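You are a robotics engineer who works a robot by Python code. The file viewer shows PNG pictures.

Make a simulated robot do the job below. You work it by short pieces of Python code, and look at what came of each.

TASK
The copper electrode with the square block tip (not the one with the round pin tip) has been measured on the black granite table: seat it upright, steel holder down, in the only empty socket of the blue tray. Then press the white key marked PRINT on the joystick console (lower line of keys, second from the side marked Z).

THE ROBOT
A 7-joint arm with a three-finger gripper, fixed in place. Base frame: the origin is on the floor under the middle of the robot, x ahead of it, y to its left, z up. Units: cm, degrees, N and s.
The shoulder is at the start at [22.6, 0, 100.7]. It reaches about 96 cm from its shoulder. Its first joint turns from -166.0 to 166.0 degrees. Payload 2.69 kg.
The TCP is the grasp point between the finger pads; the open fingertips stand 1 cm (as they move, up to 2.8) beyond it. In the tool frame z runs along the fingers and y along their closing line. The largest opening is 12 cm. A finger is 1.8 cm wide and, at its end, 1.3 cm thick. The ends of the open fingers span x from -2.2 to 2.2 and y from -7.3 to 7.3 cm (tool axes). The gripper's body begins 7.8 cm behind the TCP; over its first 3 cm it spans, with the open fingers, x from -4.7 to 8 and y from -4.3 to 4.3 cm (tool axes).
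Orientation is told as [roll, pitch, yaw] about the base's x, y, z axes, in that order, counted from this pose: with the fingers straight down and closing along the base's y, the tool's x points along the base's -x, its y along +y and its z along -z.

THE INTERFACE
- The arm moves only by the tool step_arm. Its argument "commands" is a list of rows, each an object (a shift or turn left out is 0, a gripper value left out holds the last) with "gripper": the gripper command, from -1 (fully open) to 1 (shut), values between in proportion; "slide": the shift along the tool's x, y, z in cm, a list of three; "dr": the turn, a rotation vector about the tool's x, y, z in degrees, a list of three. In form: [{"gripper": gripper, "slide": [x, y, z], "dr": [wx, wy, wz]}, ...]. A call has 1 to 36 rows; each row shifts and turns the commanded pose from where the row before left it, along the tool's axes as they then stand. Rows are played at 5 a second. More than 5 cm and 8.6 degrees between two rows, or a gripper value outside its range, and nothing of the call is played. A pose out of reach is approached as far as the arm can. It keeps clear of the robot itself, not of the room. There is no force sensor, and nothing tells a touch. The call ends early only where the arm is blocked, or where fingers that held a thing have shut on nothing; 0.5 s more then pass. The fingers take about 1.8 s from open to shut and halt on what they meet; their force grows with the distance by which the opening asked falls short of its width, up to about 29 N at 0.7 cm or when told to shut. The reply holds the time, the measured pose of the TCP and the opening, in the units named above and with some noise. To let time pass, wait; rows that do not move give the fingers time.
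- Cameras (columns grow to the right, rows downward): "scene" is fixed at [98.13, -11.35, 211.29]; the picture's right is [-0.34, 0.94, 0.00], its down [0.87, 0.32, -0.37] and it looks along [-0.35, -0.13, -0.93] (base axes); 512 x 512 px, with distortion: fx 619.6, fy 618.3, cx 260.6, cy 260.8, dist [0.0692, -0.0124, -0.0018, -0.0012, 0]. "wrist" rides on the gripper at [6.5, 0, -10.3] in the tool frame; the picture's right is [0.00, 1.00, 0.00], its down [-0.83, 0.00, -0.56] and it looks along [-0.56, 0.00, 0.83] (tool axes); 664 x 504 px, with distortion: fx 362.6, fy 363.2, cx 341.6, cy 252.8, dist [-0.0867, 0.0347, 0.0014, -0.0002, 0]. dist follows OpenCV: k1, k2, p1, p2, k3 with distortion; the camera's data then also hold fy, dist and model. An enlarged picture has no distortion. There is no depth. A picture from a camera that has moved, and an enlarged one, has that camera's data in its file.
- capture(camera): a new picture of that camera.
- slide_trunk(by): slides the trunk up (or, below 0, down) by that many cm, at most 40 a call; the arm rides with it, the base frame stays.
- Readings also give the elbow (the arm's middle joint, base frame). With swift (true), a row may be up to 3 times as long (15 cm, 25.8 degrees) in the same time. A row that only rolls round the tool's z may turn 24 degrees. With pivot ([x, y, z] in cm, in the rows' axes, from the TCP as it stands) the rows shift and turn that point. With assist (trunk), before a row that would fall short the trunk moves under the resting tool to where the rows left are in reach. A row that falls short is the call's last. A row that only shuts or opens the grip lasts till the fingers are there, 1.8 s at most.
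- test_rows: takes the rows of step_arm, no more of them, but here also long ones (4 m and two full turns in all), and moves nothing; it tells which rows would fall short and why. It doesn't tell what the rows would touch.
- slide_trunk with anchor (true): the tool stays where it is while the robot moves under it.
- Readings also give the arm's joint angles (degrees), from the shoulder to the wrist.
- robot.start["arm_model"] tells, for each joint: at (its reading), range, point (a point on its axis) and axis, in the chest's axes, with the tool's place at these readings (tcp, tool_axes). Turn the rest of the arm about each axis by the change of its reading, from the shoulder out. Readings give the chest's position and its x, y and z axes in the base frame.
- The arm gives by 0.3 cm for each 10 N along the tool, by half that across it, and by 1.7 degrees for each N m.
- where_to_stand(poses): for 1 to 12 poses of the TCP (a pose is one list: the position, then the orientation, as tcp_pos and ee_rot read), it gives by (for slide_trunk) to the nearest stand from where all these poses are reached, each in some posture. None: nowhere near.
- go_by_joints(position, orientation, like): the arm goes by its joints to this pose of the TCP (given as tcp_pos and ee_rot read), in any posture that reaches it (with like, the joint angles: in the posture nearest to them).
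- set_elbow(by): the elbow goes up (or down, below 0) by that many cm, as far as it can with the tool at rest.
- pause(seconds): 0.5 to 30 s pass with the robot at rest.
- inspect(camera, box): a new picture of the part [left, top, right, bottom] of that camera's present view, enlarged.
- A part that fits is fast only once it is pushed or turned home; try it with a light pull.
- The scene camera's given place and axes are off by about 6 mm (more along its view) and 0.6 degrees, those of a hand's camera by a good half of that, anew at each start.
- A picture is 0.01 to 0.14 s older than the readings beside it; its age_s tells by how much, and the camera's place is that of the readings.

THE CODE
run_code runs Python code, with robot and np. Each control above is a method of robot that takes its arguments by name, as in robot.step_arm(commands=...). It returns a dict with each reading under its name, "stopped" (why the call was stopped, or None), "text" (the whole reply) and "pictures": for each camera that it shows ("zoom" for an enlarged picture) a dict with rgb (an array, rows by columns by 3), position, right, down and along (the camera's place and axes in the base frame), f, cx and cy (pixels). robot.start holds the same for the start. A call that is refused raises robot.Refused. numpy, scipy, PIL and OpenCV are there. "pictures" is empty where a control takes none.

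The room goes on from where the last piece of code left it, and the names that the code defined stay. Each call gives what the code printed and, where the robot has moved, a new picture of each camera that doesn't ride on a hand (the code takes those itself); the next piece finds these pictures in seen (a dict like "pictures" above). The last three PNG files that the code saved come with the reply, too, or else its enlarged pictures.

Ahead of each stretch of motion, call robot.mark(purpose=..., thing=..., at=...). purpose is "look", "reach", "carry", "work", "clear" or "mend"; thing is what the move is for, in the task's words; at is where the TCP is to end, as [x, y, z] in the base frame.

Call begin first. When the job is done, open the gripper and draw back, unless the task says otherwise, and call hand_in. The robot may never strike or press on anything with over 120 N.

Request:
begin()

```text
The code runs in /workdir/runs/start0.
clock: 0.0
tcp_pos: [49.3, 6.42, 116.51]
ee_rot: [0.0, 0.0, 0.0]
width: 12.02
joint angles: [59.0, 122.5, -42.4, 108.1, -38.9, 115.2, -104.0]
elbow: [39.61, -23.48, 122.35]
trunk travel left (down, up): [-58.4, 3.0]
chest position: [12.64, 0.06, 100.62]
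chest axes: [[1.0, 0.0, 0.0], [0.0, 1.0, 0.0], [0.0, 0.0, 1.0]]
at 0 s; pictures: scene
```

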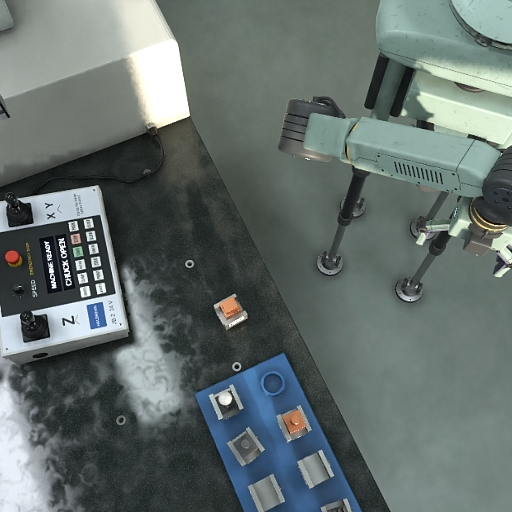

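```python
import pprint
st=robot.start
for k,v in st.items():
    if k!='pictures': print(k, ':', v)
for k,v in st['pictures'].items():
    print(k,{a:b for a,b in v.items() if a!='rgb'})
from PIL import Image
def save(r,name,key='zoom'):
    p=r['pictures'][key]; Image.fromarray(np.asarray(p['rgb']).astype(np.uint8)).save(name); return p
z1=save(robot.inspect(camera='scene',box=[190,270,275,355]),'z1.png')
z2=save(robot.inspect(camera='scene',box=[185,335,362,512]),'z2.png')
z3=save(robot.inspect(camera='scene',box=[0,180,180,360]),'z3.png')
print({a:b for a,b in z1.items() if a!='rgb'}, z1['rgb'].shape)
```

```text
stopped : None
text : clock: 0.0
tcp_pos: [49.3, 6.42, 116.51]
ee_rot: [0.0, 0.0, 0.0]
width: 12.02
joint angles: [59.0, 122.5, -42.4, 108.1, -38.9, 115.2, -104.0]
elbow: [39.61, -23.48, 122.35]
trunk travel left (down, up): [-58.4, 3.0]
chest position: [12.64, 0.06, 100.62]
chest axes: [[1.0, 0.0, 0.0], [0.0, 1.0, 0.0], [0.0, 0.0, 1.0]]
clock : 0.0
tcp_pos : [49.3, 6.42, 116.51]
ee_rot : [0.0, 0.0, 0.0]
width : 12.02
joint angles : [59.0, 122.5, -42.4, 108.1, -38.9, 115.2, -104.0]
elbow : [39.61, -23.48, 122.35]
trunk travel left (down, up) : [-58.4, 3.0]
chest position : [12.64, 0.06, 100.62]
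chest axes : [[1.0, 0.0, 0.0], [0.0, 1.0, 0.0], [0.0, 0.0, 1.0]]
arm_model : {'at': [58.99, 122.52, -42.36, 108.09, -38.91, 115.16, -104.04], 'range': [[-164.0, 164.0], [-66.0, 124.0], [-147.0, 147.0], [2.0, 147.0], [-164.0, 164.0], [-115.0, 115.0], [-172.0, 172.0]], 'point': [[10.0, 0.0, 10.0], [10.0, 0.0, 0.0], [14.69, -7.8, 5.81], [26.96, -23.59, 21.55], [31.35, -15.15, 28.94], [36.72, 6.35, 39.35], [36.73, 6.35, 32.35]], 'axis': [[0.0, 0.0, -1.0], [-0.8571, -0.5152, 0.0], [0.4344, -0.7227, 0.5376], [-0.8199, -0.0702, 0.5681], [0.2195, 0.878, 0.4253], [-0.9701, 0.2427, -0.0004], [0.0004, 0.0, -1.0]], 'slides': [False, False, False, False, False, False, False], 'tcp': [36.73, 6.35, 15.81], 'tool_axes': [[-1.0, 0.0002, -0.0004], [0.0002, 1.0, 0.0], [0.0004, 0.0, -1.0]]}
scene {'position': array([ 98.13, -11.35, 211.29]), 'right': array([-0.3401,  0.9404,  0.    ]), 'down': array([ 0.8739,  0.3161, -0.3693]), 'along': array([-0.3473, -0.1256, -0.9293]), 'f': 619.6, 'cx': 260.6, 'cy': 260.8, 'fy': 618.3, 'dist': array([ 0.0692, -0.0124, -0.0018, -0.0012,  0.    ]), 'model': 'radial', 'age_s': 0.087}
wrist {'position': array([ 42.99,   6.22, 126.81]), 'right': array([-0.0038,  1.    ,  0.0011]), 'down': array([0.8309, 0.0025, 0.5564]), 'along': array([ 0.5563,  0.003 , -0.8309]), 'f': 362.6, 'cx': 341.6, 'cy': 252.8, 'fy': 363.2, 'dist': array([-0.0867,  0.0347,  0.0014, -0.0002,  0.    ]), 'model': 'radial', 'age_s': 0.091}
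{'position': array([ 98.13, -11.35, 211.29]), 'right': array([-0.3401,  0.9404,  0.    ]), 'down': array([ 0.8739,  0.3161, -0.3693]), 'along': array([-0.3473, -0.1256, -0.9293]), 'f': 3726.0, 'cx': 424.5, 'cy': -55.6, 'age_s': 0.087} (512, 512, 3)
at 0 s; pictures: z1.png, z2.png, z3.png
```

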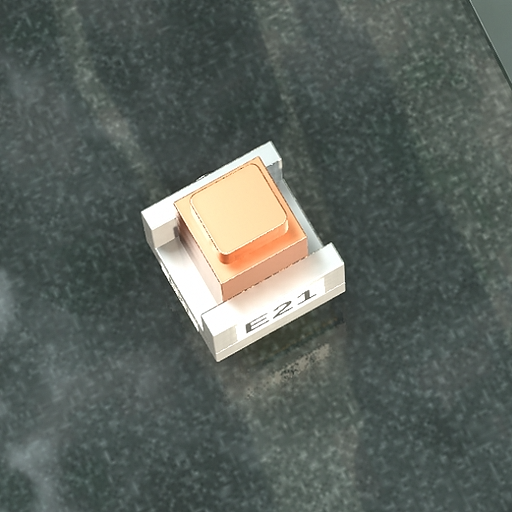

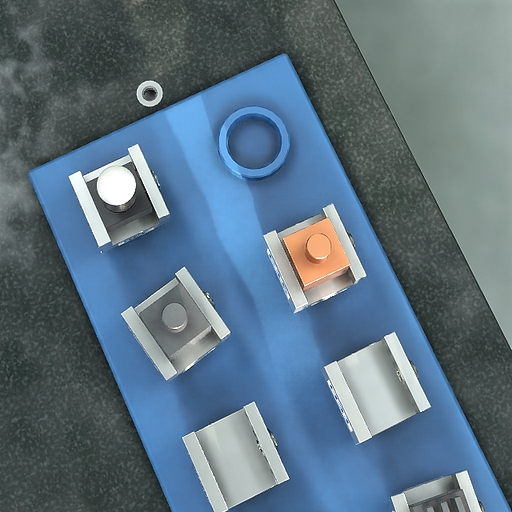

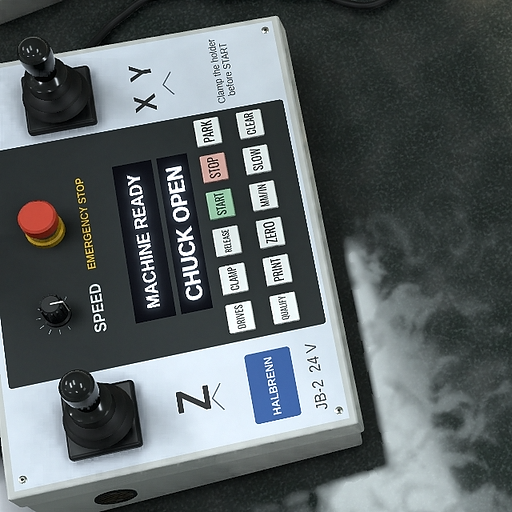

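```python
w0=save(robot.capture(camera='wrist'),'w0.png','wrist')
z4=save(robot.inspect(camera='scene',box=[240,360,325,445]),'z4.png')
z5=save(robot.inspect(camera='scene',box=[55,230,140,315]),'z5.png')
```

```text
at 0 s; pictures: w0.png, z4.png, z5.png
```

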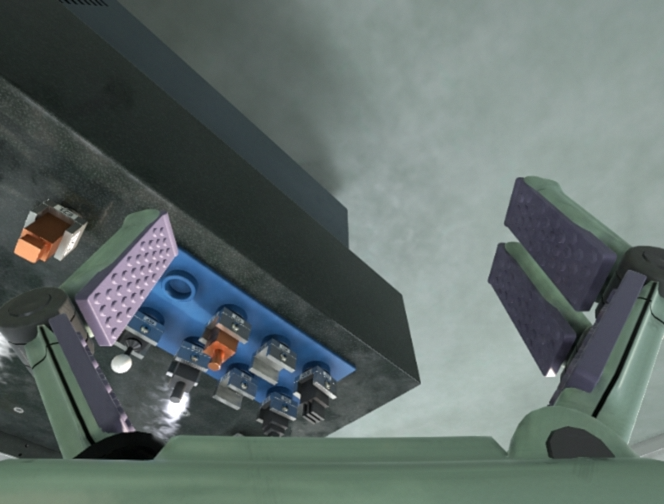

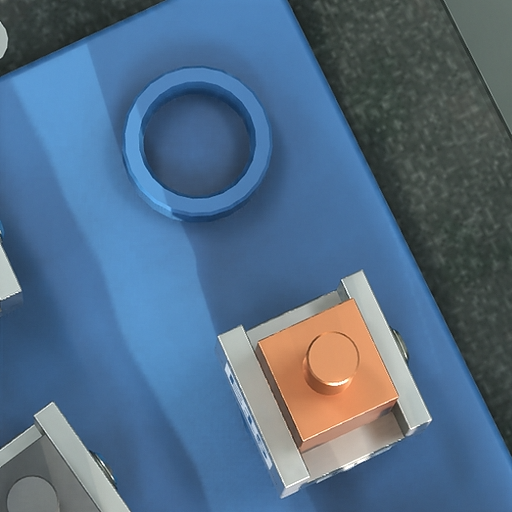

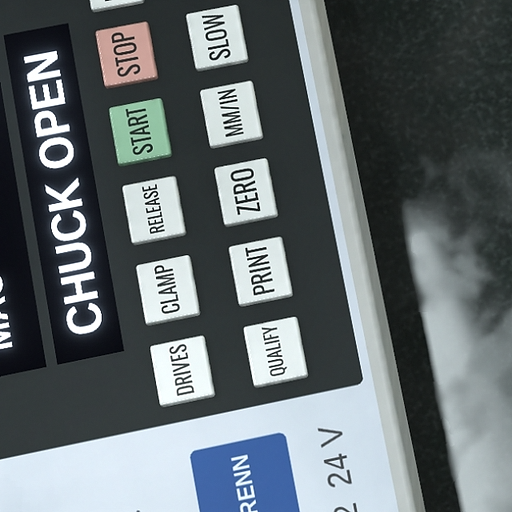

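```python
w1=save(robot.inspect(camera='wrist',box=[0,180,110,290]),'w1.png')
w2=save(robot.inspect(camera='wrist',box=[140,250,270,380]),'w2.png')
w3=save(robot.inspect(camera='wrist',box=[190,280,370,460]),'w3.png')
for w in (w1,w2,w3): print({a:b for a,b in w.items() if a!='rgb'}, w['rgb'].shape)
```

```text
{'position': array([ 42.99,   6.22, 126.81]), 'right': array([-0.0038,  1.    ,  0.0011]), 'down': array([0.8309, 0.0025, 0.5564]), 'along': array([ 0.5563,  0.003 , -0.8309]), 'f': 1577.9, 'cx': 1582.2, 'cy': 336.1, 'age_s': 0.091} (504, 664, 3)
{'position': array([ 42.99,   6.22, 126.81]), 'right': array([-0.0038,  1.    ,  0.0011]), 'down': array([0.8309, 0.0025, 0.5564]), 'along': array([ 0.5563,  0.003 , -0.8309]), 'f': 1365.7, 'cx': 859.0, 'cy': 11.4, 'age_s': 0.091} (504, 664, 3)
{'position': array([ 42.99,   6.22, 126.81]), 'right': array([-0.0038,  1.    ,  0.0011]), 'down': array([0.8309, 0.0025, 0.5564]), 'along': array([ 0.5563,  0.003 , -0.8309]), 'f': 979.1, 'cx': 504.5, 'cy': -73.5, 'age_s': 0.091} (504, 664, 3)
at 0 s; pictures: w1.png, w2.png, w3.png
```

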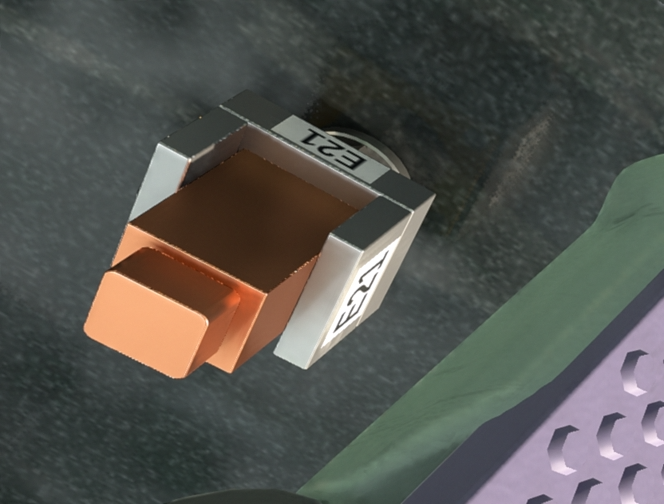

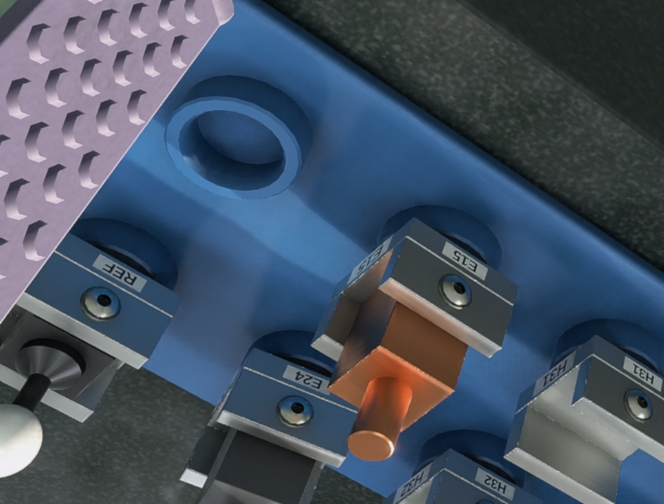

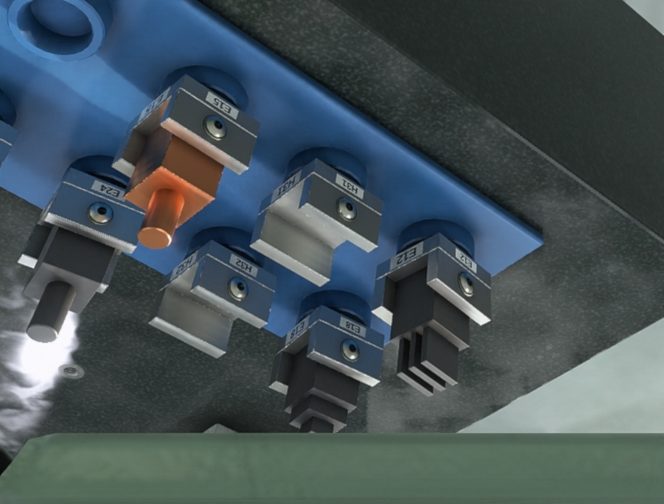

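```python
import cv2
from scipy.spatial.transform import Rotation as Rot
np.set_printoptions(precision=2,suppress=True)
def ray(p,uv):
    u,v=uv
    if 'dist' in p:
        K=np.array([[p['f'],0,p['cx']],[0,p.get('fy',p['f']),p['cy']],[0,0,1]])
        x,y=cv2.undistortPoints(np.array([[[u,v]]],float),K,np.array(p['dist'],float))[0,0]
    else:
        x,y=(u-p['cx'])/p['f'],(v-p['cy'])/p['f']
    d=x*np.array(p['right'])+y*np.array(p['down'])+np.array(p['along'])
    return np.array(p['position'],float),d/np.linalg.norm(d)
def tri(*obs):
    A=np.zeros((3,3));b=np.zeros(3);rs=[]
    for p,uv in obs:
        o,d=ray(p,uv);M=np.eye(3)-np.outer(d,d);A+=M;b+=M@o;rs.append((o,M))
    X=np.linalg.solve(A,b)
    return X,[round(float(np.linalg.norm(M@(X-o))),2) for o,M in rs]
def onz(p,uv,z):
    o,d=ray(p,uv);return o+d*(z-o[2])/d[2]
def proj(p,X):
    X=np.atleast_2d(X)-np.array(p['position'])
    c=np.stack([X@p['right'],X@p['down'],X@p['along']],1)
    if 'dist' in p:
        K=np.array([[p['f'],0,p['cx']],[0,p.get('fy',p['f']),p['cy']],[0,0,1]])
        return cv2.projectPoints(c,np.zeros(3),np.zeros(3),K,np.array(p['dist'],float))[0][:,0]
    return np.stack([p['f']*c[:,0]/c[:,2]+p['cx'],p['f']*c[:,1]/c[:,2]+p['cy']],1)
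print('socket',tri((z4,(197,141)),(w2,(233,146))))
print('pin',tri((z4,(332,358)),(w2,(371,444))))
print('E15 jaw corner a',tri((z4,(361,271)),(w2,(391,279))))
print('E15 jaw corner b',tri((z4,(431,419)),(w2,(502,348))))
print('tip',tri((z1,(239,208)),(w1,(146,314))))
print('cu corners')
print(tri((z1,(259,156)),(w1,(129,224))))
print(tri((z1,(307,237)),(w1,(266,293))))
print(tri((z1,(220,285)),(w1,(232,373))))
print('jaw corners')
print(tri((z1,(271,141)),(w1,(160,143))))
print(tri((z1,(281,158)),(w1,(190,159))))
print(tri((z1,(332,243)),(w1,(331,234))))
print(tri((z1,(343,263)),(w1,(364,252))))
print(tri((z1,(212,335)),(w1,(305,369))))
print(tri((z1,(201,316)),(w1,(274,353))))
print('holder bottom',tri((z1,(345,291)),(w1,(435,195))))
```

```text
socket (array([ 75.67, -16.94,  87.19]), [0.06, 0.06])
pin (array([ 82.  , -10.53,  95.69]), [0.05, 0.05])
E15 jaw corner a (array([ 78.52, -10.48,  91.2 ]), [0.03, 0.03])
E15 jaw corner b (array([82.09, -6.98, 91.21]), [0.03, 0.03])
tip (array([ 64.91, -29.93,  93.28]), [0.07, 0.07])
cu corners
(array([ 62.77, -30.05,  92.39]), [0.0, 0.0])
(array([ 64.85, -27.57,  92.35]), [0.04, 0.04])
(array([ 67.39, -29.68,  92.31]), [0.02, 0.02])
jaw corners
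(array([ 61.53, -30.17,  90.37]), [0.0, 0.0])
(array([ 61.99, -29.63,  90.37]), [0.01, 0.01])
(array([ 64.22, -26.95,  90.37]), [0.01, 0.01])
(array([ 64.77, -26.33,  90.36]), [0.01, 0.01])
(array([ 68.61, -29.6 ,  90.37]), [0.0, 0.0])
(array([ 68.1 , -30.21,  90.35]), [0.03, 0.03])
holder bottom (array([ 64.79, -26.33,  87.17]), [0.01, 0.01])
at 0 s; pictures: none, as the robot has not moved
```

```python
w4=save(robot.inspect(camera='wrist',box=[35,185,95,235]),'w4.png')
w5=save(robot.inspect(camera='wrist',box=[150,262,210,310]),'w5.png')
z6=save(robot.inspect(camera='scene',box=[252,362,294,404]),'z6.png')
for w in (w4,w5,z6): print(w['f'],w['cx'],w['cy'])
```

```text
3458.2 3085.2 682.7
3722.9 2021.8 -94.4
7567.1 104.7 -1237.1
at 0 s; pictures: w4.png, w5.png, z6.png
```

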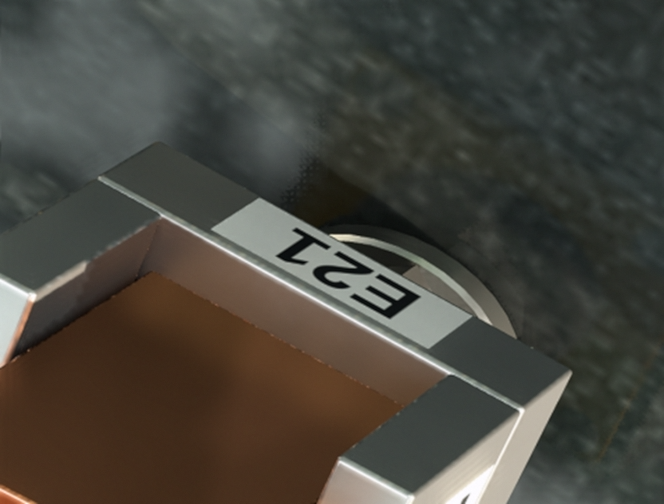

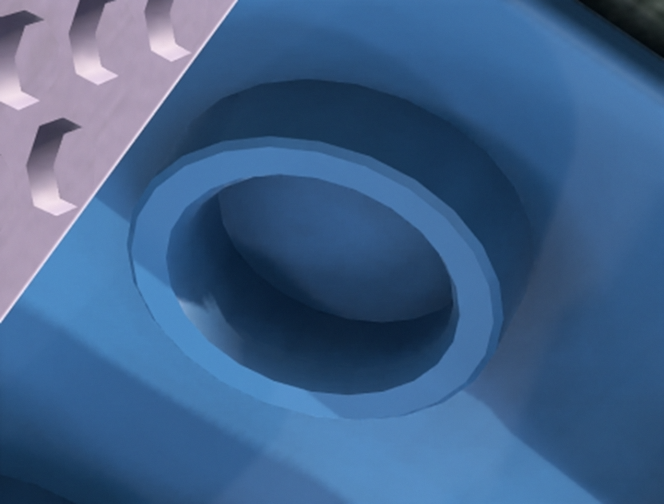

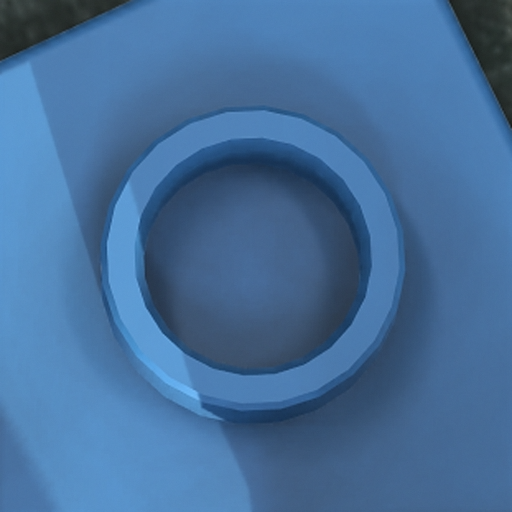

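```python
from scipy.optimize import least_squares
def circ(P):
    P=np.array(P)[:,:2]
    r=least_squares(lambda a:np.linalg.norm(P-a[:2],axis=1)-a[2],[*P.mean(0),2]);return r.x,np.abs(r.fun).max()
si=[(136,256),(370,256),(254,138),(254,374),(170,173),(337,174),(336,340),(171,339)]
wi=[(167,260),(183,207),(219,183),(280,174),(345,185),(405,217),(447,262),(458,310),(441,358),(400,387),(345,394),(270,378),(205,336)]
for z in (87.0,87.2,87.4):
    print(z,circ([onz(z6,u,z) for u in si]),circ([onz(w5,u,z) for u in wi]))
wf=[(219,200),(232,245),(270,287),(320,312),(385,322),(440,314)]
for z in (85,85.2,85.4,85.6,85.8):
    print('floor',z,circ([onz(w5,u,z) for u in wf]))
wo=[(205,112),(250,87),(310,79),(380,91),(450,124),(505,178),(530,230)]
for z in (85,85.2,85.4,85.6,85.8):
    print('outer',z,circ([onz(w5,u,z) for u in wo]))
sf=[(325,227),(360,224),(400,231),(440,249),(480,280),(503,310),(516,337)]
for z in (84.2,84.4,84.6,84.8,85,85.2):
    print('foot',z,circ([onz(w4,u,z) for u in sf]), [round(float(np.linalg.norm(onz(w4,u,z)[:2]-[65.07,-29.88])),2) for u in sf])
S=robot.start['pictures']['scene']
for z in (88,90,92,94):
    print('print',onz(z5,(261,270),z), onz(z5,(276,351),z), onz(z5,(168,289),z))
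print('tray',onz(z2,(286,54),85.5),onz(z2,(29,172),85.5),onz(z2,(508,512),85.5))
print('console',[onz(z3,u,85) for u in [(362,445)]], [onz(z3,u,89) for u in [(362,428),(280,17)]])
```

```text
87.0 (array([ 75.6 , -16.91,   1.92]), np.float64(0.00933075434839492)) (array([ 76.03, -17.2 ,   1.97]), np.float64(0.0249308924491487))
87.2 (array([ 75.64, -16.9 ,   1.92]), np.float64(0.009315739856872618)) (array([ 75.87, -17.08,   1.96]), np.float64(0.02480564304464461))
87.4 (array([ 75.68, -16.89,   1.92]), np.float64(0.00930072537225346)) (array([ 75.7 , -16.96,   1.95]), np.float64(0.024680393644031184))
floor 85 (array([ 76.55, -17.53,   1.86]), np.float64(0.03538250862256209))
floor 85.2 (array([ 76.39, -17.42,   1.85]), np.float64(0.03521325481008497))
floor 85.4 (array([ 76.23, -17.3 ,   1.84]), np.float64(0.035044001000148706))
floor 85.6 (array([ 76.07, -17.19,   1.83]), np.float64(0.034874747188839095))
floor 85.8 (array([ 75.91, -17.08,   1.82]), np.float64(0.03470549337602491))
outer 85 (array([ 76.48, -17.53,   2.51]), np.float64(0.016147150231675678))
outer 85.2 (array([ 76.32, -17.41,   2.5 ]), np.float64(0.01606990962094379))
outer 85.4 (array([ 76.16, -17.3 ,   2.49]), np.float64(0.01599266901328189))
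outer 85.6 (array([ 76.  , -17.18,   2.47]), np.float64(0.015915428392641928))
outer 85.8 (array([ 75.84, -17.07,   2.46]), np.float64(0.015838187773211665))
foot 84.2 (array([ 65.62, -30.82,   1.51]), np.float64(0.008753123208335989)) [1.62, 1.28, 0.92, 0.58, 0.44, 0.66, 0.96]
foot 84.4 (array([ 65.51, -30.64,   1.5 ]), np.float64(0.008712038377981512)) [1.54, 1.25, 0.96, 0.72, 0.63, 0.76, 0.99]
foot 84.6 (array([ 65.4 , -30.47,   1.49]), np.float64(0.008670953546588533)) [1.49, 1.25, 1.04, 0.88, 0.82, 0.9, 1.05]
foot 84.8 (array([ 65.3 , -30.29,   1.48]), np.float64(0.008629868716566014)) [1.46, 1.29, 1.16, 1.05, 1.01, 1.05, 1.15]
foot 85 (array([ 65.19, -30.12,   1.48]), np.float64(0.008588783885672635)) [1.45, 1.36, 1.29, 1.23, 1.21, 1.22, 1.27]
foot 85.2 (array([ 65.09, -29.95,   1.47]), np.float64(0.00854769905465047)) [1.48, 1.45, 1.43, 1.42, 1.4, 1.39, 1.41]
print [ 66.71 -59.08  88.  ] [ 69.27 -57.29  88.  ] [ 68.47 -61.85  88.  ]
print [ 67.22 -58.31  90.  ] [ 69.74 -56.55  90.  ] [ 68.95 -61.03  90.  ]
print [ 67.73 -57.54  92.  ] [ 70.2 -55.8  92. ] [ 69.43 -60.21  92.  ]
print [ 68.24 -56.76  94.  ] [ 70.67 -55.06  94.  ] [ 69.91 -59.39  94.  ]
tray [ 68.74 -16.87  85.5 ] [ 82.68 -30.93  85.5 ] [92.4   6.58 85.5 ]
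console [array([ 76.32, -48.5 ,  85.  ])] [array([ 75.87, -47.84,  89.  ]), array([ 47.74, -67.62,  89.  ])]
at 0 s; pictures: none, as the robot has not moved
```

```python
R0=np.diag([-1.,1.,-1.])
def Rm(rpy): return Rot.from_euler('xyz',rpy,degrees=True).as_matrix()@R0
cur={'p':np.array(st['tcp_pos'],float),'R':Rm(st['ee_rot'])}
def gcmd(w): return float(np.clip(1-2*w/12.,-1,1))
def rows_from(poses,grip=None,start=None):
    p,R=(cur['p'],cur['R']) if start is None else start
    rows=[]
    for i,(q,Q) in enumerate(poses):
        r={'slide':[float(x) for x in R.T@(q-p)],'dr':[float(x) for x in Rot.from_matrix(R.T@Q).as_rotvec(degrees=True)]}
        if grip is not None: r['gripper']=float(grip[i] if hasattr(grip,'__len__') else grip)
        rows.append(r);p,R=q,Q
    return rows
def ease(n):
    t=np.arange(1,n+1)/n; return 0.5-0.5*np.cos(np.pi*t)
def line(q,Q,n,start=None):
    p,R=(cur['p'],cur['R']) if start is None else start
    rv=Rot.from_matrix(R.T@Q).as_rotvec()
    return [(p+(np.array(q)-p)*s,R@Rot.from_rotvec(rv*s).as_matrix()) for s in ease(n)]
def play(poses,grip=None,**kw):
    r=robot.step_arm(commands=rows_from(poses,grip),**kw)
    cur['p'],cur['R']=poses[-1]
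    print(r['text']);print('stopped',r['stopped'],'cmd',cur['p'])
    return r
Rg=Rm([0,0,-40.2])
P1=line([65.07,-29.88,100.5],Rg,16)
P2=line([65.07,-29.88,89.3],Rg,3,P1[-1])
P3=line([65.07,-29.88,94],Rg,1,P2[-1])
P4=line([75.7,-16.9,94],Rm([0,0,-45.6]),3,P3[-1])
P5=line([75.7,-16.9,90],Rm([0,0,-45.6]),1,P4[-1])
P6=line([75.7,-16.9,102],Rm([0,0,-45.6]),2,P5[-1])
P7=line([70,-54,102],Rm([0,0,-54]),4,P6[-1])
P8=line([70,-54,91],Rm([0,0,-54]),2,P7[-1])
print(robot.test_rows(commands=rows_from(P1+P2+P3+P4+P5+P6+P7+P8))['text'])
```

```text
would fall short: row 29, 30, 31, 32 (row 29: the arm is stretched; short by 0.9 cm and 0.0 degrees; no clear posture reaches the last pose from here; it does with the tool turned by [-12.0, -9.0, 0.0] degrees about the base axes; with assist the robot looks for a place from which the rows are in reach)
at 0 s; pictures: scene
```

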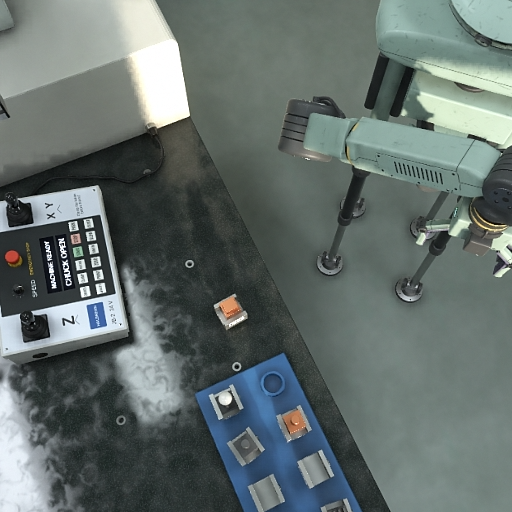

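```python
robot.mark(purpose='reach',thing='copper electrode with the square block tip',at=[65.07,-29.88,89.3])
r=play(P1,grip=np.linspace(-1,gcmd(8.5),16))
a0=save(robot.capture(camera='wrist'),'a0.png','wrist')
print({a:b for a,b in a0.items() if a!='rgb'})
```

```text
clock: 3.6
tcp_pos: [64.93, -30.07, 100.53]
ee_rot: [0.1, 0.1, -40.2]
width: 8.44
joint angles: [82.2, 109.5, -75.0, 87.1, -70.4, 105.3, -129.6]
elbow: [30.64, -32.94, 113.31]
joints allow a turn about the tool's z of: [40.0, -40.0]
trunk travel left (down, up): [-58.4, 3.0]
chest position: [12.64, 0.06, 100.58]
chest axes: [[1.0, 0.0, 0.0], [0.0, 1.0, 0.0], [0.0, 0.0, 1.0]]
stopped None cmd [ 65.07 -29.88 100.5 ]
{'position': array([ 59.92, -25.97, 110.86]), 'right': array([ 0.64,  0.77, -0.  ]), 'down': array([ 0.64, -0.53,  0.55]), 'along': array([ 0.42, -0.36, -0.83]), 'f': 362.6, 'cx': 341.6, 'cy': 252.8, 'fy': 363.2, 'dist': array([-0.09,  0.03,  0.  , -0.  ,  0.  ]), 'model': 'radial', 'age_s': 0.082}
at 4 s; pictures: scene, a0.png
```

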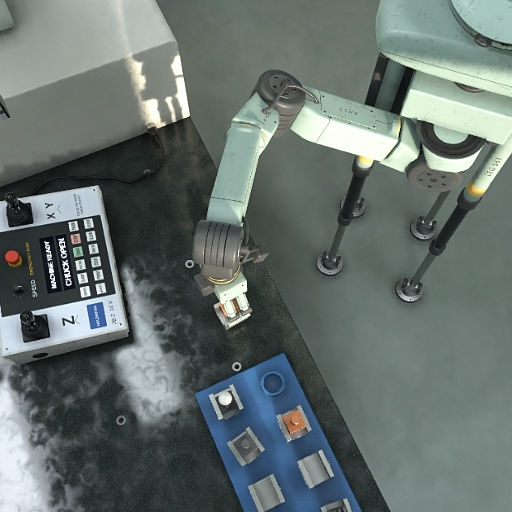

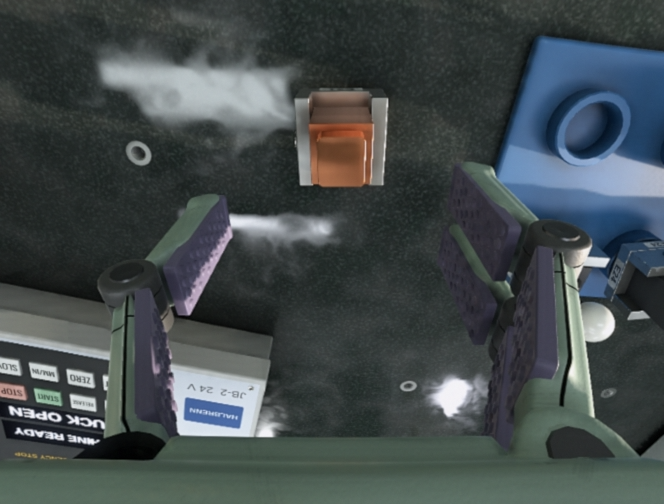

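```python
a1=save(robot.inspect(camera='wrist',box=[270,80,415,195]),'a1.png')
a2=save(robot.inspect(camera='wrist',box=[530,80,650,172]),'a2.png')
a3=save(robot.inspect(camera='wrist',box=[0,330,130,440]),'a3.png')
np.set_printoptions(precision=3,suppress=True)
for w in (a1,a2,a3): print({a:b for a,b in w.items() if a!='rgb'})
for i in range(4):
    c=robot.capture(camera='wrist'); print({k:v for k,v in c.items() if k not in('pictures',)}, c['pictures']['wrist']['position'])
```

```text
{'position': array([ 59.92, -25.97, 110.86]), 'right': array([ 0.642,  0.767, -0.001]), 'down': array([ 0.64 , -0.534,  0.552]), 'along': array([ 0.423, -0.355, -0.834]), 'f': 1538.4, 'cx': 327.8, 'cy': 749.8, 'age_s': 0.082}
{'position': array([ 59.92, -25.97, 110.86]), 'right': array([ 0.642,  0.767, -0.001]), 'down': array([ 0.64 , -0.534,  0.552]), 'along': array([ 0.423, -0.355, -0.834]), 'f': 1812.0, 'cx': -966.8, 'cy': 917.0, 'age_s': 0.082}
{'position': array([ 59.92, -25.97, 110.86]), 'right': array([ 0.642,  0.767, -0.001]), 'down': array([ 0.64 , -0.534,  0.552]), 'along': array([ 0.423, -0.355, -0.834]), 'f': 1557.8, 'cx': 1562.2, 'cy': -340.0, 'age_s': 0.082}
{'stopped': None, 'text': 'taken', 'taken': ''} [ 59.92 -25.97 110.86]
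{'stopped': None, 'text': 'taken', 'taken': ''} [ 59.92 -25.97 110.86]
{'stopped': None, 'text': 'taken', 'taken': ''} [ 59.92 -25.97 110.86]
{'stopped': None, 'text': 'taken', 'taken': ''} [ 59.92 -25.97 110.86]
at 4 s; pictures: a1.png, a2.png, a3.png
```

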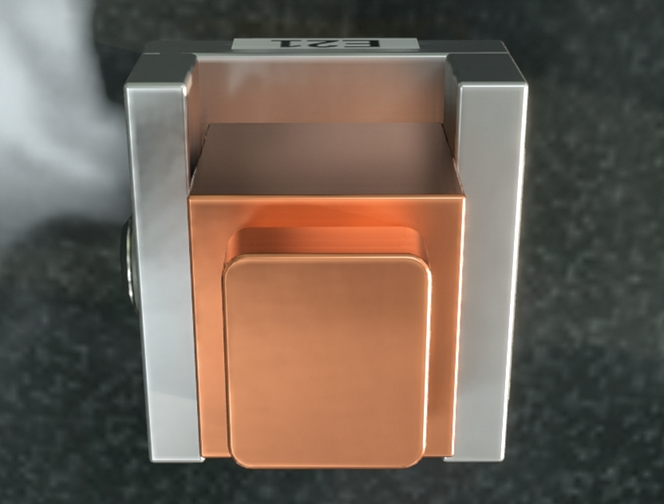

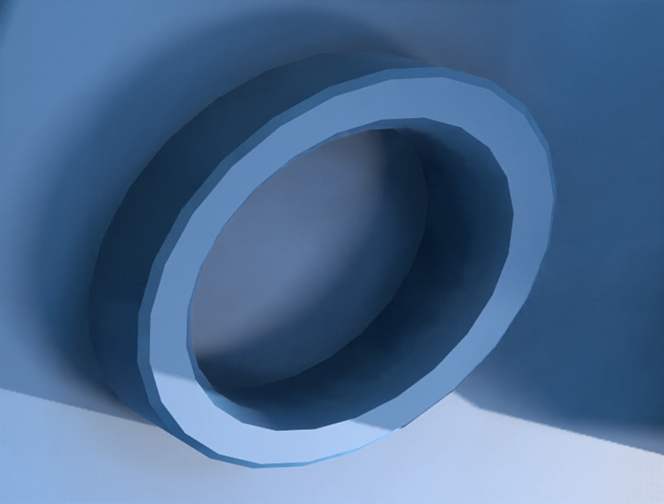

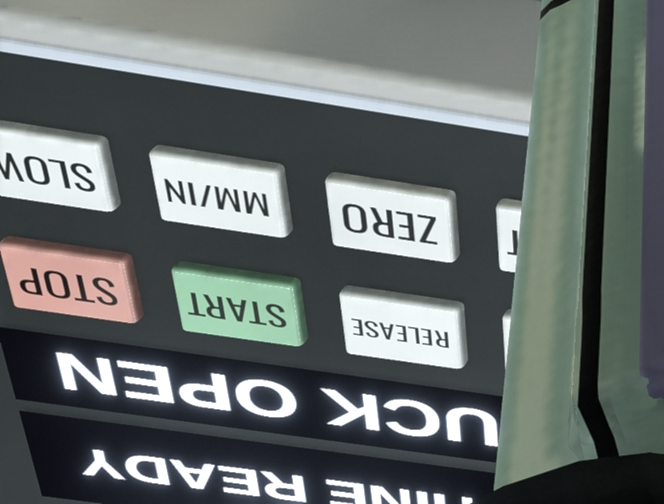

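```python
Rst=Rm([0,0,0]); pst=np.array(st['tcp_pos'])
for w in (w0,w1,w2,w3,w4,w5): w['kind']='w'; w['view']=0
for w in (a0,a1,a2,a3): w['kind']='w'; w['view']=1
for w in (S,z1,z2,z3,z4,z5,z6): w['kind']='s'
def corr(p,x):
    # x: 0-5 scene, 6-11 wrist mount (camera axes), then 6 for each wrist view
    C=np.stack([p['right'],p['down'],p['along']],1)
    U,_,Vt=np.linalg.svd(C);C=U@Vt
    if p['kind']=='s': d=x[0:6]
    else:
        d=x[6:12].copy(); k=12+6*p.get('view',99)
        if k+6<=len(x): d=d+x[k:k+6]
    q=dict(p); q['position']=np.array(p['position'])+C@d[:3]
    C2=C@Rot.from_rotvec(d[3:],degrees=True).as_matrix()
    q['right'],q['down'],q['along']=C2.T
    return q
pts={
'j1':[(z1,(271,141)),(w1,(160,143)),(a1,(124,84))],
'j2':[(z1,(281,158)),(w1,(190,159)),(a1,(186,84))],
'j3':[(z1,(332,243)),(w1,(331,234)),(a1,(458,83))],
'j4':[(z1,(343,263)),(w1,(364,252)),(a1,(529,83))],
'j5':[(z1,(212,335)),(w1,(305,369)),(a1,(504,461))],
'j6':[(z1,(201,316)),(w1,(274,353)),(a1,(445,461))],
'j8':[(z1,(141,212)),(a1,(150,462))],
'c1':[(z1,(259,156)),(w1,(129,224)),(a1,(189,196))],
'c2':[(z1,(307,237)),(w1,(266,293)),(a1,(465,196))],
'c3':[(z1,(220,285)),(w1,(232,373)),(a1,(454,457))],
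'c4':[(z1,(174,203)),(a1,(201,457))],
'tip':[(z1,(239,208)),(w1,(146,314)),(a1,(328,364))],
'zero':[(z5,(246,191)),(a3,(391,221))],
'mm':[(z5,(231.5,113.5)),(a3,(218,194))],
'rel':[(z5,(153.5,209)),(a3,(402,329))],
'start':[(z5,(140,130)),(a3,(238,308))],
'tray':[(z2,(286,54)),(a0,(538,37))],
'ins1':[(S,(189.5,263.5)),(a0,(138.5,153))],
'ins2':[(S,(121,420)),(a0,(408,386))],
'pin':[(z4,(332,358)),(w2,(371,444))],
'ea':[(z4,(361,271)),(w2,(391,279))],
'eb':[(z4,(431,419)),(w2,(502,348))],
'ball':[(z2,(116,185)),(w0,(121,363.5)),(a0,(595,321))],
}
ai=[(190,302),(201,263),(226,222),(261,184),(301,153),(343,130),(387,119),(428,118),(463,128),(490,149),(507,178),(513,213),(509,253),(494,295),(468,336),(434,373),(394,402),(350,422),(304,430),(262,427),(227,410),(202,382),(189,345)]
rings=[(z6,si),(w5,wi),(a2,ai)]
def bundle(nv):
    names=list(pts); X0=np.concatenate([tri(*pts[n])[0] for n in names]); nc=12+6*nv
    sig=np.array([.5,.5,.8,.5,.5,.5]+[.25,.25,.35,.3,.3,.3]+[.05,.05,.05,.08,.08,.08]*nv)
    def res(v):
        x=v[:nc]; out=[x/sig]; cache={}
        def C(p):
            if id(p) not in cache: cache[id(p)]=corr(p,x)
            return cache[id(p)]
        ring=v[nc:nc+4]
        for i,n in enumerate(names):
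            X=v[nc+4+3*i:nc+7+3*i]
            for p,uv in pts[n]:
                out.append((proj(C(p),X)[0]-uv)/(0.8 if 'dist' in p else 1.5))
        for p,us in rings:
            out.append([(np.linalg.norm(onz(C(p),u,ring[2])[:2]-ring[:2])-ring[3])/0.04 for u in us])
        return np.concatenate(out)
    s=least_squares(res,np.concatenate([np.zeros(nc),[75.7,-16.9,87.4,1.92],X0]),loss='soft_l1')
    v=s.x; cov=np.linalg.inv(s.jac.T@s.jac)
    print('rms',np.sqrt((s.fun**2).mean()),'scene',v[:6],'wrist',v[6:12],'sd',np.sqrt(np.diag(cov))[6:12])
    print('ring',v[nc:nc+4],np.sqrt(np.diag(cov))[nc:nc+4])
    return v[:nc],v[nc:nc+4],{n:v[nc+4+3*i:nc+7+3*i] for i,n in enumerate(names)}
xc,ring,PT=bundle(2)
for n in PT: print(n,PT[n])
print('holder centre',(PT['j1']+PT['j4']+PT['j5']+PT['j8'])/4)
d=PT['j4']-PT['j1']+PT['j5']-PT['j8'];print(np.degrees(np.arctan2(d[1],d[0])),np.linalg.norm(d)/2)
d=PT['j5']-PT['j4']+PT['j8']-PT['j1'];print(np.degrees(np.arctan2(d[1],d[0])),np.linalg.norm(d)/2)
print('screw',onz(corr(a1,xc),(121,260),89.4),onz(corr(a1,xc),(136,260),89.4))
```

```text
rms 0.6565979020951264 scene [ 0.05  -0.085  0.698  0.115  0.083 -0.108] wrist [ 0.128  0.049 -0.033  0.649 -0.078  0.091] sd [0.229 0.225 0.315 0.261 0.169 0.211]
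ring [ 75.106 -16.824  87.227   1.925] [0.334 0.257 0.361 0.012]
j1 [ 61.023 -30.077  90.235]
j2 [ 61.507 -29.488  90.279]
j3 [ 63.708 -26.875  90.197]
j4 [ 64.265 -26.202  90.245]
j5 [ 68.093 -29.438  90.25 ]
j6 [ 67.571 -30.085  90.211]
j8 [ 64.88  -33.331  90.167]
c1 [ 62.288 -29.941  92.262]
c2 [ 64.371 -27.471  92.222]
c3 [ 66.889 -29.563  92.169]
c4 [ 64.773 -32.044  92.22 ]
tip [ 64.563 -29.742  93.417]
zero [ 64.83  -59.036  91.878]
mm [ 62.357 -60.769  91.878]
rel [ 66.58  -61.605  92.14 ]
start [ 64.143 -63.292  92.21 ]
tray [ 68.211 -16.801  85.47 ]
ins1 [ 56.355 -42.676  84.821]
ins2 [ 91.64  -42.611  84.81 ]
pin [ 81.43  -10.442  95.453]
ea [ 77.947 -10.396  90.989]
eb [81.499 -6.905 90.967]
ball [ 82.09  -23.721  94.825]
holder centre [ 64.565 -29.762  90.224]
50.2721761311139 5.050105678912324
-40.17284706698441 5.029806847948444
screw [ 62.653 -31.865  89.4  ] [ 62.786 -31.707  89.4  ]
at 4 s; pictures: none, as the robot has not moved
```

```python
robot.mark(purpose='reach',thing='copper electrode with the square block tip',at=[64.6,-29.8,90.0])
cur['p']=np.array([65.0,-29.97,100.5])
r=play(line([64.6,-29.8,90.0],Rg,8),grip=np.linspace(gcmd(8.5),gcmd(7.2),8))
b0=save(robot.capture(camera='wrist'),'b0.png','wrist')
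b1=save(robot.inspect(camera='wrist',box=[180,150,500,400]),'b1.png')
print({a:b for a,b in b1.items() if a!='rgb'})
```

```text
clock: 5.6
tcp_pos: [64.85, -29.91, 90.02]
ee_rot: [0.0, 0.0, -40.2]
width: 7.2
joint angles: [84.6, 101.6, -81.6, 96.3, -77.4, 97.1, -126.4]
elbow: [29.53, -34.46, 108.31]
joints allow a turn about the tool's z of: [140.0, -40.0]
trunk travel left (down, up): [-58.4, 3.0]
chest position: [12.64, 0.06, 100.58]
chest axes: [[1.0, 0.0, 0.0], [0.0, 1.0, 0.0], [0.0, 0.0, 1.0]]
stopped None cmd [ 64.6 -29.8  90. ]
{'position': array([ 59.89, -25.66, 100.25]), 'right': array([ 0.644,  0.765, -0.003]), 'down': array([ 0.638, -0.535,  0.553]), 'along': array([ 0.422, -0.358, -0.833]), 'f': 714.6, 'cx': 335.1, 'cy': 207.2, 'age_s': 0.079}
at 6 s; pictures: scene, b0.png, b1.png
```

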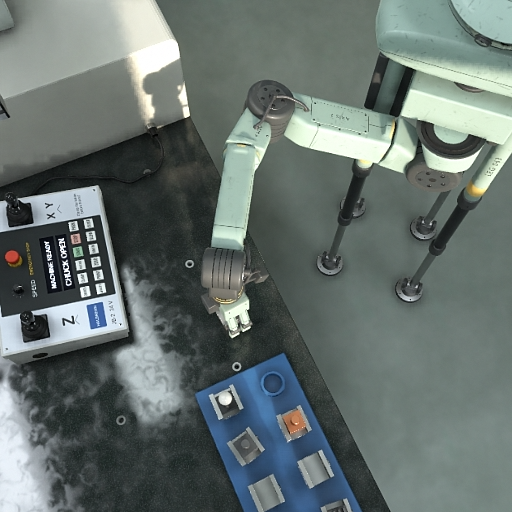

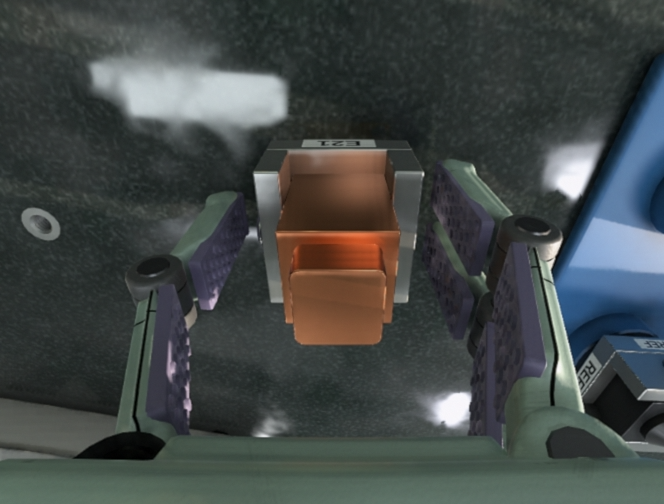

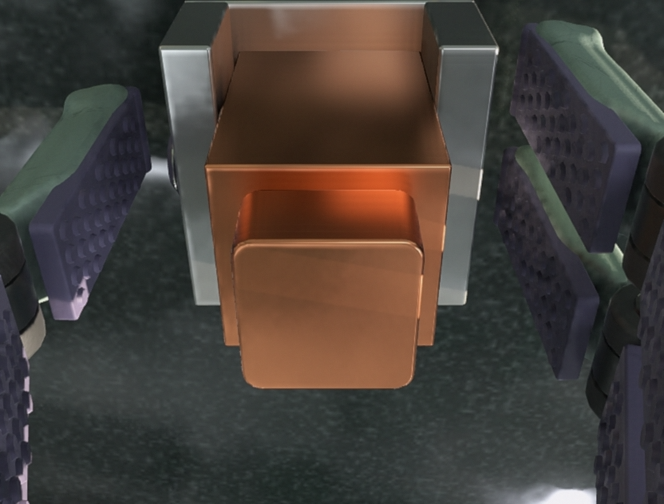

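```python
for w in (b0,b1): w['kind']='w'; w['view']=2
for n,uv in {'j1':(160,47),'j2':(210,47),'j3':(442,47),'j4':(499,47),'j5':(466,304),'j8':(195,305),'c1':(206,166),'c2':(450,166),'c3':(434,345),'c4':(225,345),'tip':(329,318)}.items():
    pts[n].append((b1,uv))
pts['ins1'].append((b0,(40.5,223.5)))
xc,ring,PT=bundle(3)
hc=(PT['j1']+PT['j4']+PT['j5']+PT['j8'])/4
print('holder centre',hc)
d=PT['j4']-PT['j1']+PT['j5']-PT['j8'];print(np.degrees(np.arctan2(d[1],d[0])),np.linalg.norm(d)/2)
d=PT['j5']-PT['j4']+PT['j8']-PT['j1'];print(np.degrees(np.arctan2(d[1],d[0])),np.linalg.norm(d)/2)
print(xc[12:].reshape(-1,6))
for p,t,R in ((w0,pst,Rst),(a0,[64.93,-30.07,100.53],Rm([.1,.1,-40.2])),(b0,[64.85,-29.91,90.02],Rg)):
    print(R.T@(p['position']-t), (R.T@np.stack([p['right'],p['down'],p['along']],1)).T.ravel())
print('holder in tool',Rg.T@(hc-[64.85,-29.91,90.02]))
am=st['arm_model']
def fk(r):
    q=np.array(r['joint angles'])-am['at']; T=np.eye(4)
    for a,pt,d in zip(am['axis'],am['point'],q):
        a=np.array(a)/np.linalg.norm(a);Rj=Rot.from_rotvec(a*d,degrees=True).as_matrix();M=np.eye(4);M[:3,:3]=Rj;M[:3,3]=pt-Rj@pt;T=T@M
    return T[:3,:3]@am['tcp']+T[:3,3]+r['chest position']
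print(fk(st),fk({'joint angles':[82.2,109.5,-75.0,87.1,-70.4,105.3,-129.6],'chest position':[12.64,.06,100.58]}),fk(r))
```

```text
rms 0.6355364740938818 scene [ 0.004 -0.067  0.281  0.014  0.106 -0.01 ] wrist [0.209 0.035 0.003 0.384 0.032 0.179] sd [0.234 0.213 0.306 0.215 0.16  0.222]
ring [ 75.408 -16.738  87.132   1.935] [0.287 0.268 0.341 0.01 ]
holder centre [ 64.799 -29.715  90.084]
50.12149172469175 5.066806202456389
-40.236771564117454 5.047396537050138
[[ 0.004 -0.003 -0.009  0.023  0.001 -0.021]
 [ 0.05   0.001  0.045  0.005 -0.007  0.079]
 [-0.042  0.003 -0.028 -0.01   0.008 -0.026]]
[  6.31  -0.2  -10.3 ] [ 0.004  1.    -0.001 -0.831  0.003 -0.556 -0.556  0.003  0.831]
[  6.491  -0.084 -10.319] [ 0.005  1.     0.003 -0.833  0.006 -0.554 -0.554  0.     0.833]
[  6.532   0.045 -10.23 ] [ 0.002  1.     0.003 -0.833  0.003 -0.553 -0.553 -0.001  0.833]
holder in tool [ 0.165  0.115 -0.064]
[ 49.374   6.38  116.408] [ 64.985 -29.981 100.431] [ 64.816 -29.754  89.871]
at 6 s; pictures: none, as the robot has not moved
```

```python
r=robot.step_arm(commands=[{'gripper':1.0}]);print(r['text'])
c0=save(robot.capture(camera='wrist'),'c0.png','wrist')
c1=save(robot.inspect(camera='wrist',box=[180,120,500,370]),'c1.png')
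print({a:b for a,b in c1.items() if a!='rgb'},fk(r))
```

```text
clock: 6.9
tcp_pos: [64.89, -29.88, 90.04]
ee_rot: [0.1, 0.0, -40.1]
width: 5.1
joint angles: [84.6, 101.6, -81.5, 96.3, -77.4, 97.1, -126.4]
elbow: [29.21, -34.59, 108.46]
joints allow a turn about the tool's z of: [140.0, -40.0]
trunk travel left (down, up): [-58.4, 3.0]
chest position: [12.64, 0.06, 100.58]
chest axes: [[1.0, 0.0, 0.0], [0.0, 1.0, 0.0], [0.0, 0.0, 1.0]]
{'position': array([ 59.93, -25.69, 100.27]), 'right': array([ 0.642,  0.767, -0.001]), 'down': array([ 0.638, -0.534,  0.555]), 'along': array([ 0.425, -0.357, -0.832]), 'f': 714.3, 'cx': 335.2, 'cy': 268.7, 'age_s': 0.082} [ 64.845 -29.738  89.938]
at 7 s; pictures: scene, c0.png, c1.png
```

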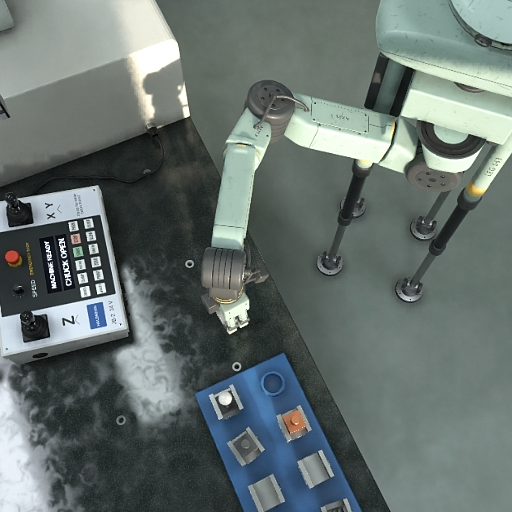

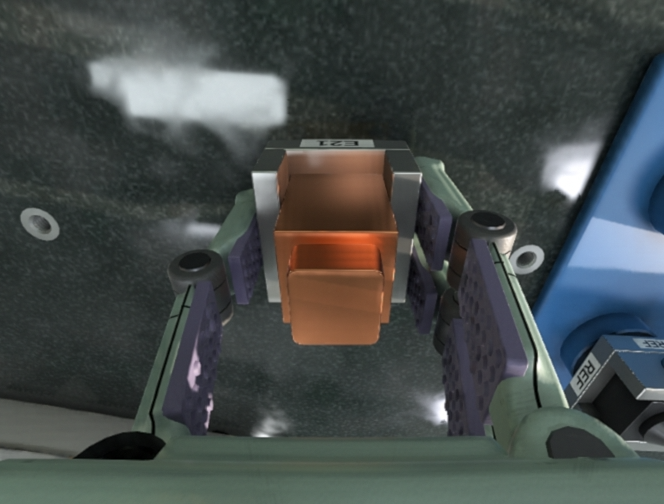

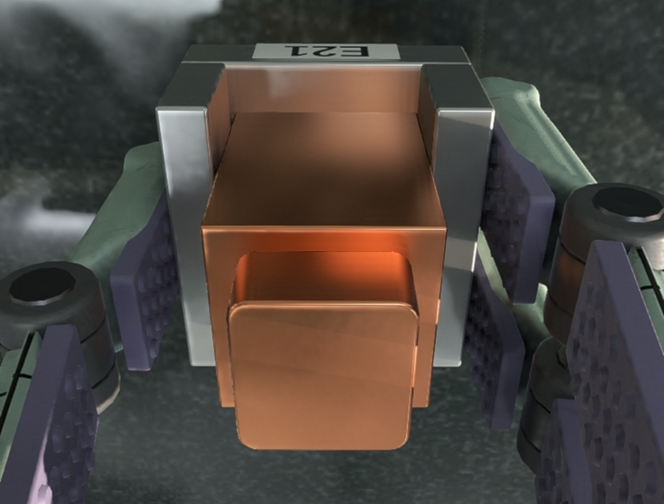

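```python
from math import comb
def bez(ctrl,Q,n,start=None):
    p,R=(cur['p'],cur['R']) if start is None else start
    C=np.array([p]+[np.array(c,float) for c in ctrl]);k=len(C)-1
    T=np.linspace(0,1,400);B=sum(comb(k,i)*((1-T)**(k-i)*T**i)[:,None]*C[i] for i in range(k+1))
    L=np.r_[0,np.cumsum(np.linalg.norm(np.diff(B,axis=0),axis=1))];L/=L[-1]
    rv=Rot.from_matrix(R.T@Q).as_rotvec()
    return [(np.array([np.interp(s,L,B[:,j]) for j in range(3)]),R@Rot.from_rotvec(rv*s).as_matrix()) for s in ease(n)]
cur['p']=np.array([64.86,-29.86,90.0])
Rp=Rm([0,0,-45.4])
off=np.array([0.15,0.0,0])   # holder's axis in the tool frame
tgt=np.array([ring[0],ring[1],96.5])-Rp@off
print(tgt)
robot.mark(purpose='carry',thing='copper electrode with the square block tip',at=[float(tgt[0]),float(tgt[1]),90.8])
r=play(bez([cur['p']+[0,0,6],cur['p']+[1,1.2,7.5],tgt],Rp,14),grip=1.0)
d0=save(robot.capture(camera='wrist'),'d0.png','wrist')
d1=save(robot.inspect(camera='wrist',box=[180,120,500,370]),'d1.png')
d2=save(robot.inspect(camera='wrist',box=[260,70,420,190]),'d2.png')
print({a:b for a,b in d2.items() if a!='rgb'},fk(r))
```

```text
[ 75.513 -16.845  96.5  ]
clock: 10.7
tcp_pos: [75.53, -16.8, 96.45]
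ee_rot: [0.2, 0.0, -45.1]
width: 5.1
joint angles: [61.7, 108.4, -81.4, 82.9, -72.5, 100.2, -110.6]
elbow: [41.78, -28.3, 112.7]
joints allow a turn about the tool's z of: [290.0, -60.0]
trunk travel left (down, up): [-58.4, 3.0]
chest position: [12.69, 0.05, 100.57]
chest axes: [[1.0, 0.0, -0.0007], [0.0, 1.0, 0.0002], [0.0007, -0.0002, 1.0]]
stopped None cmd [ 75.513 -16.845  96.5  ]
{'position': array([ 70.93, -12.33, 106.71]), 'right': array([0.707, 0.708, 0.004]), 'down': array([ 0.587, -0.589,  0.555]), 'along': array([ 0.395, -0.39 , -0.832]), 'f': 1465.8, 'cx': 338.4, 'cy': 758.2, 'age_s': 0.09} [ 75.44  -16.831  96.411]
at 11 s; pictures: scene, d0.png, d1.png, d2.png
```

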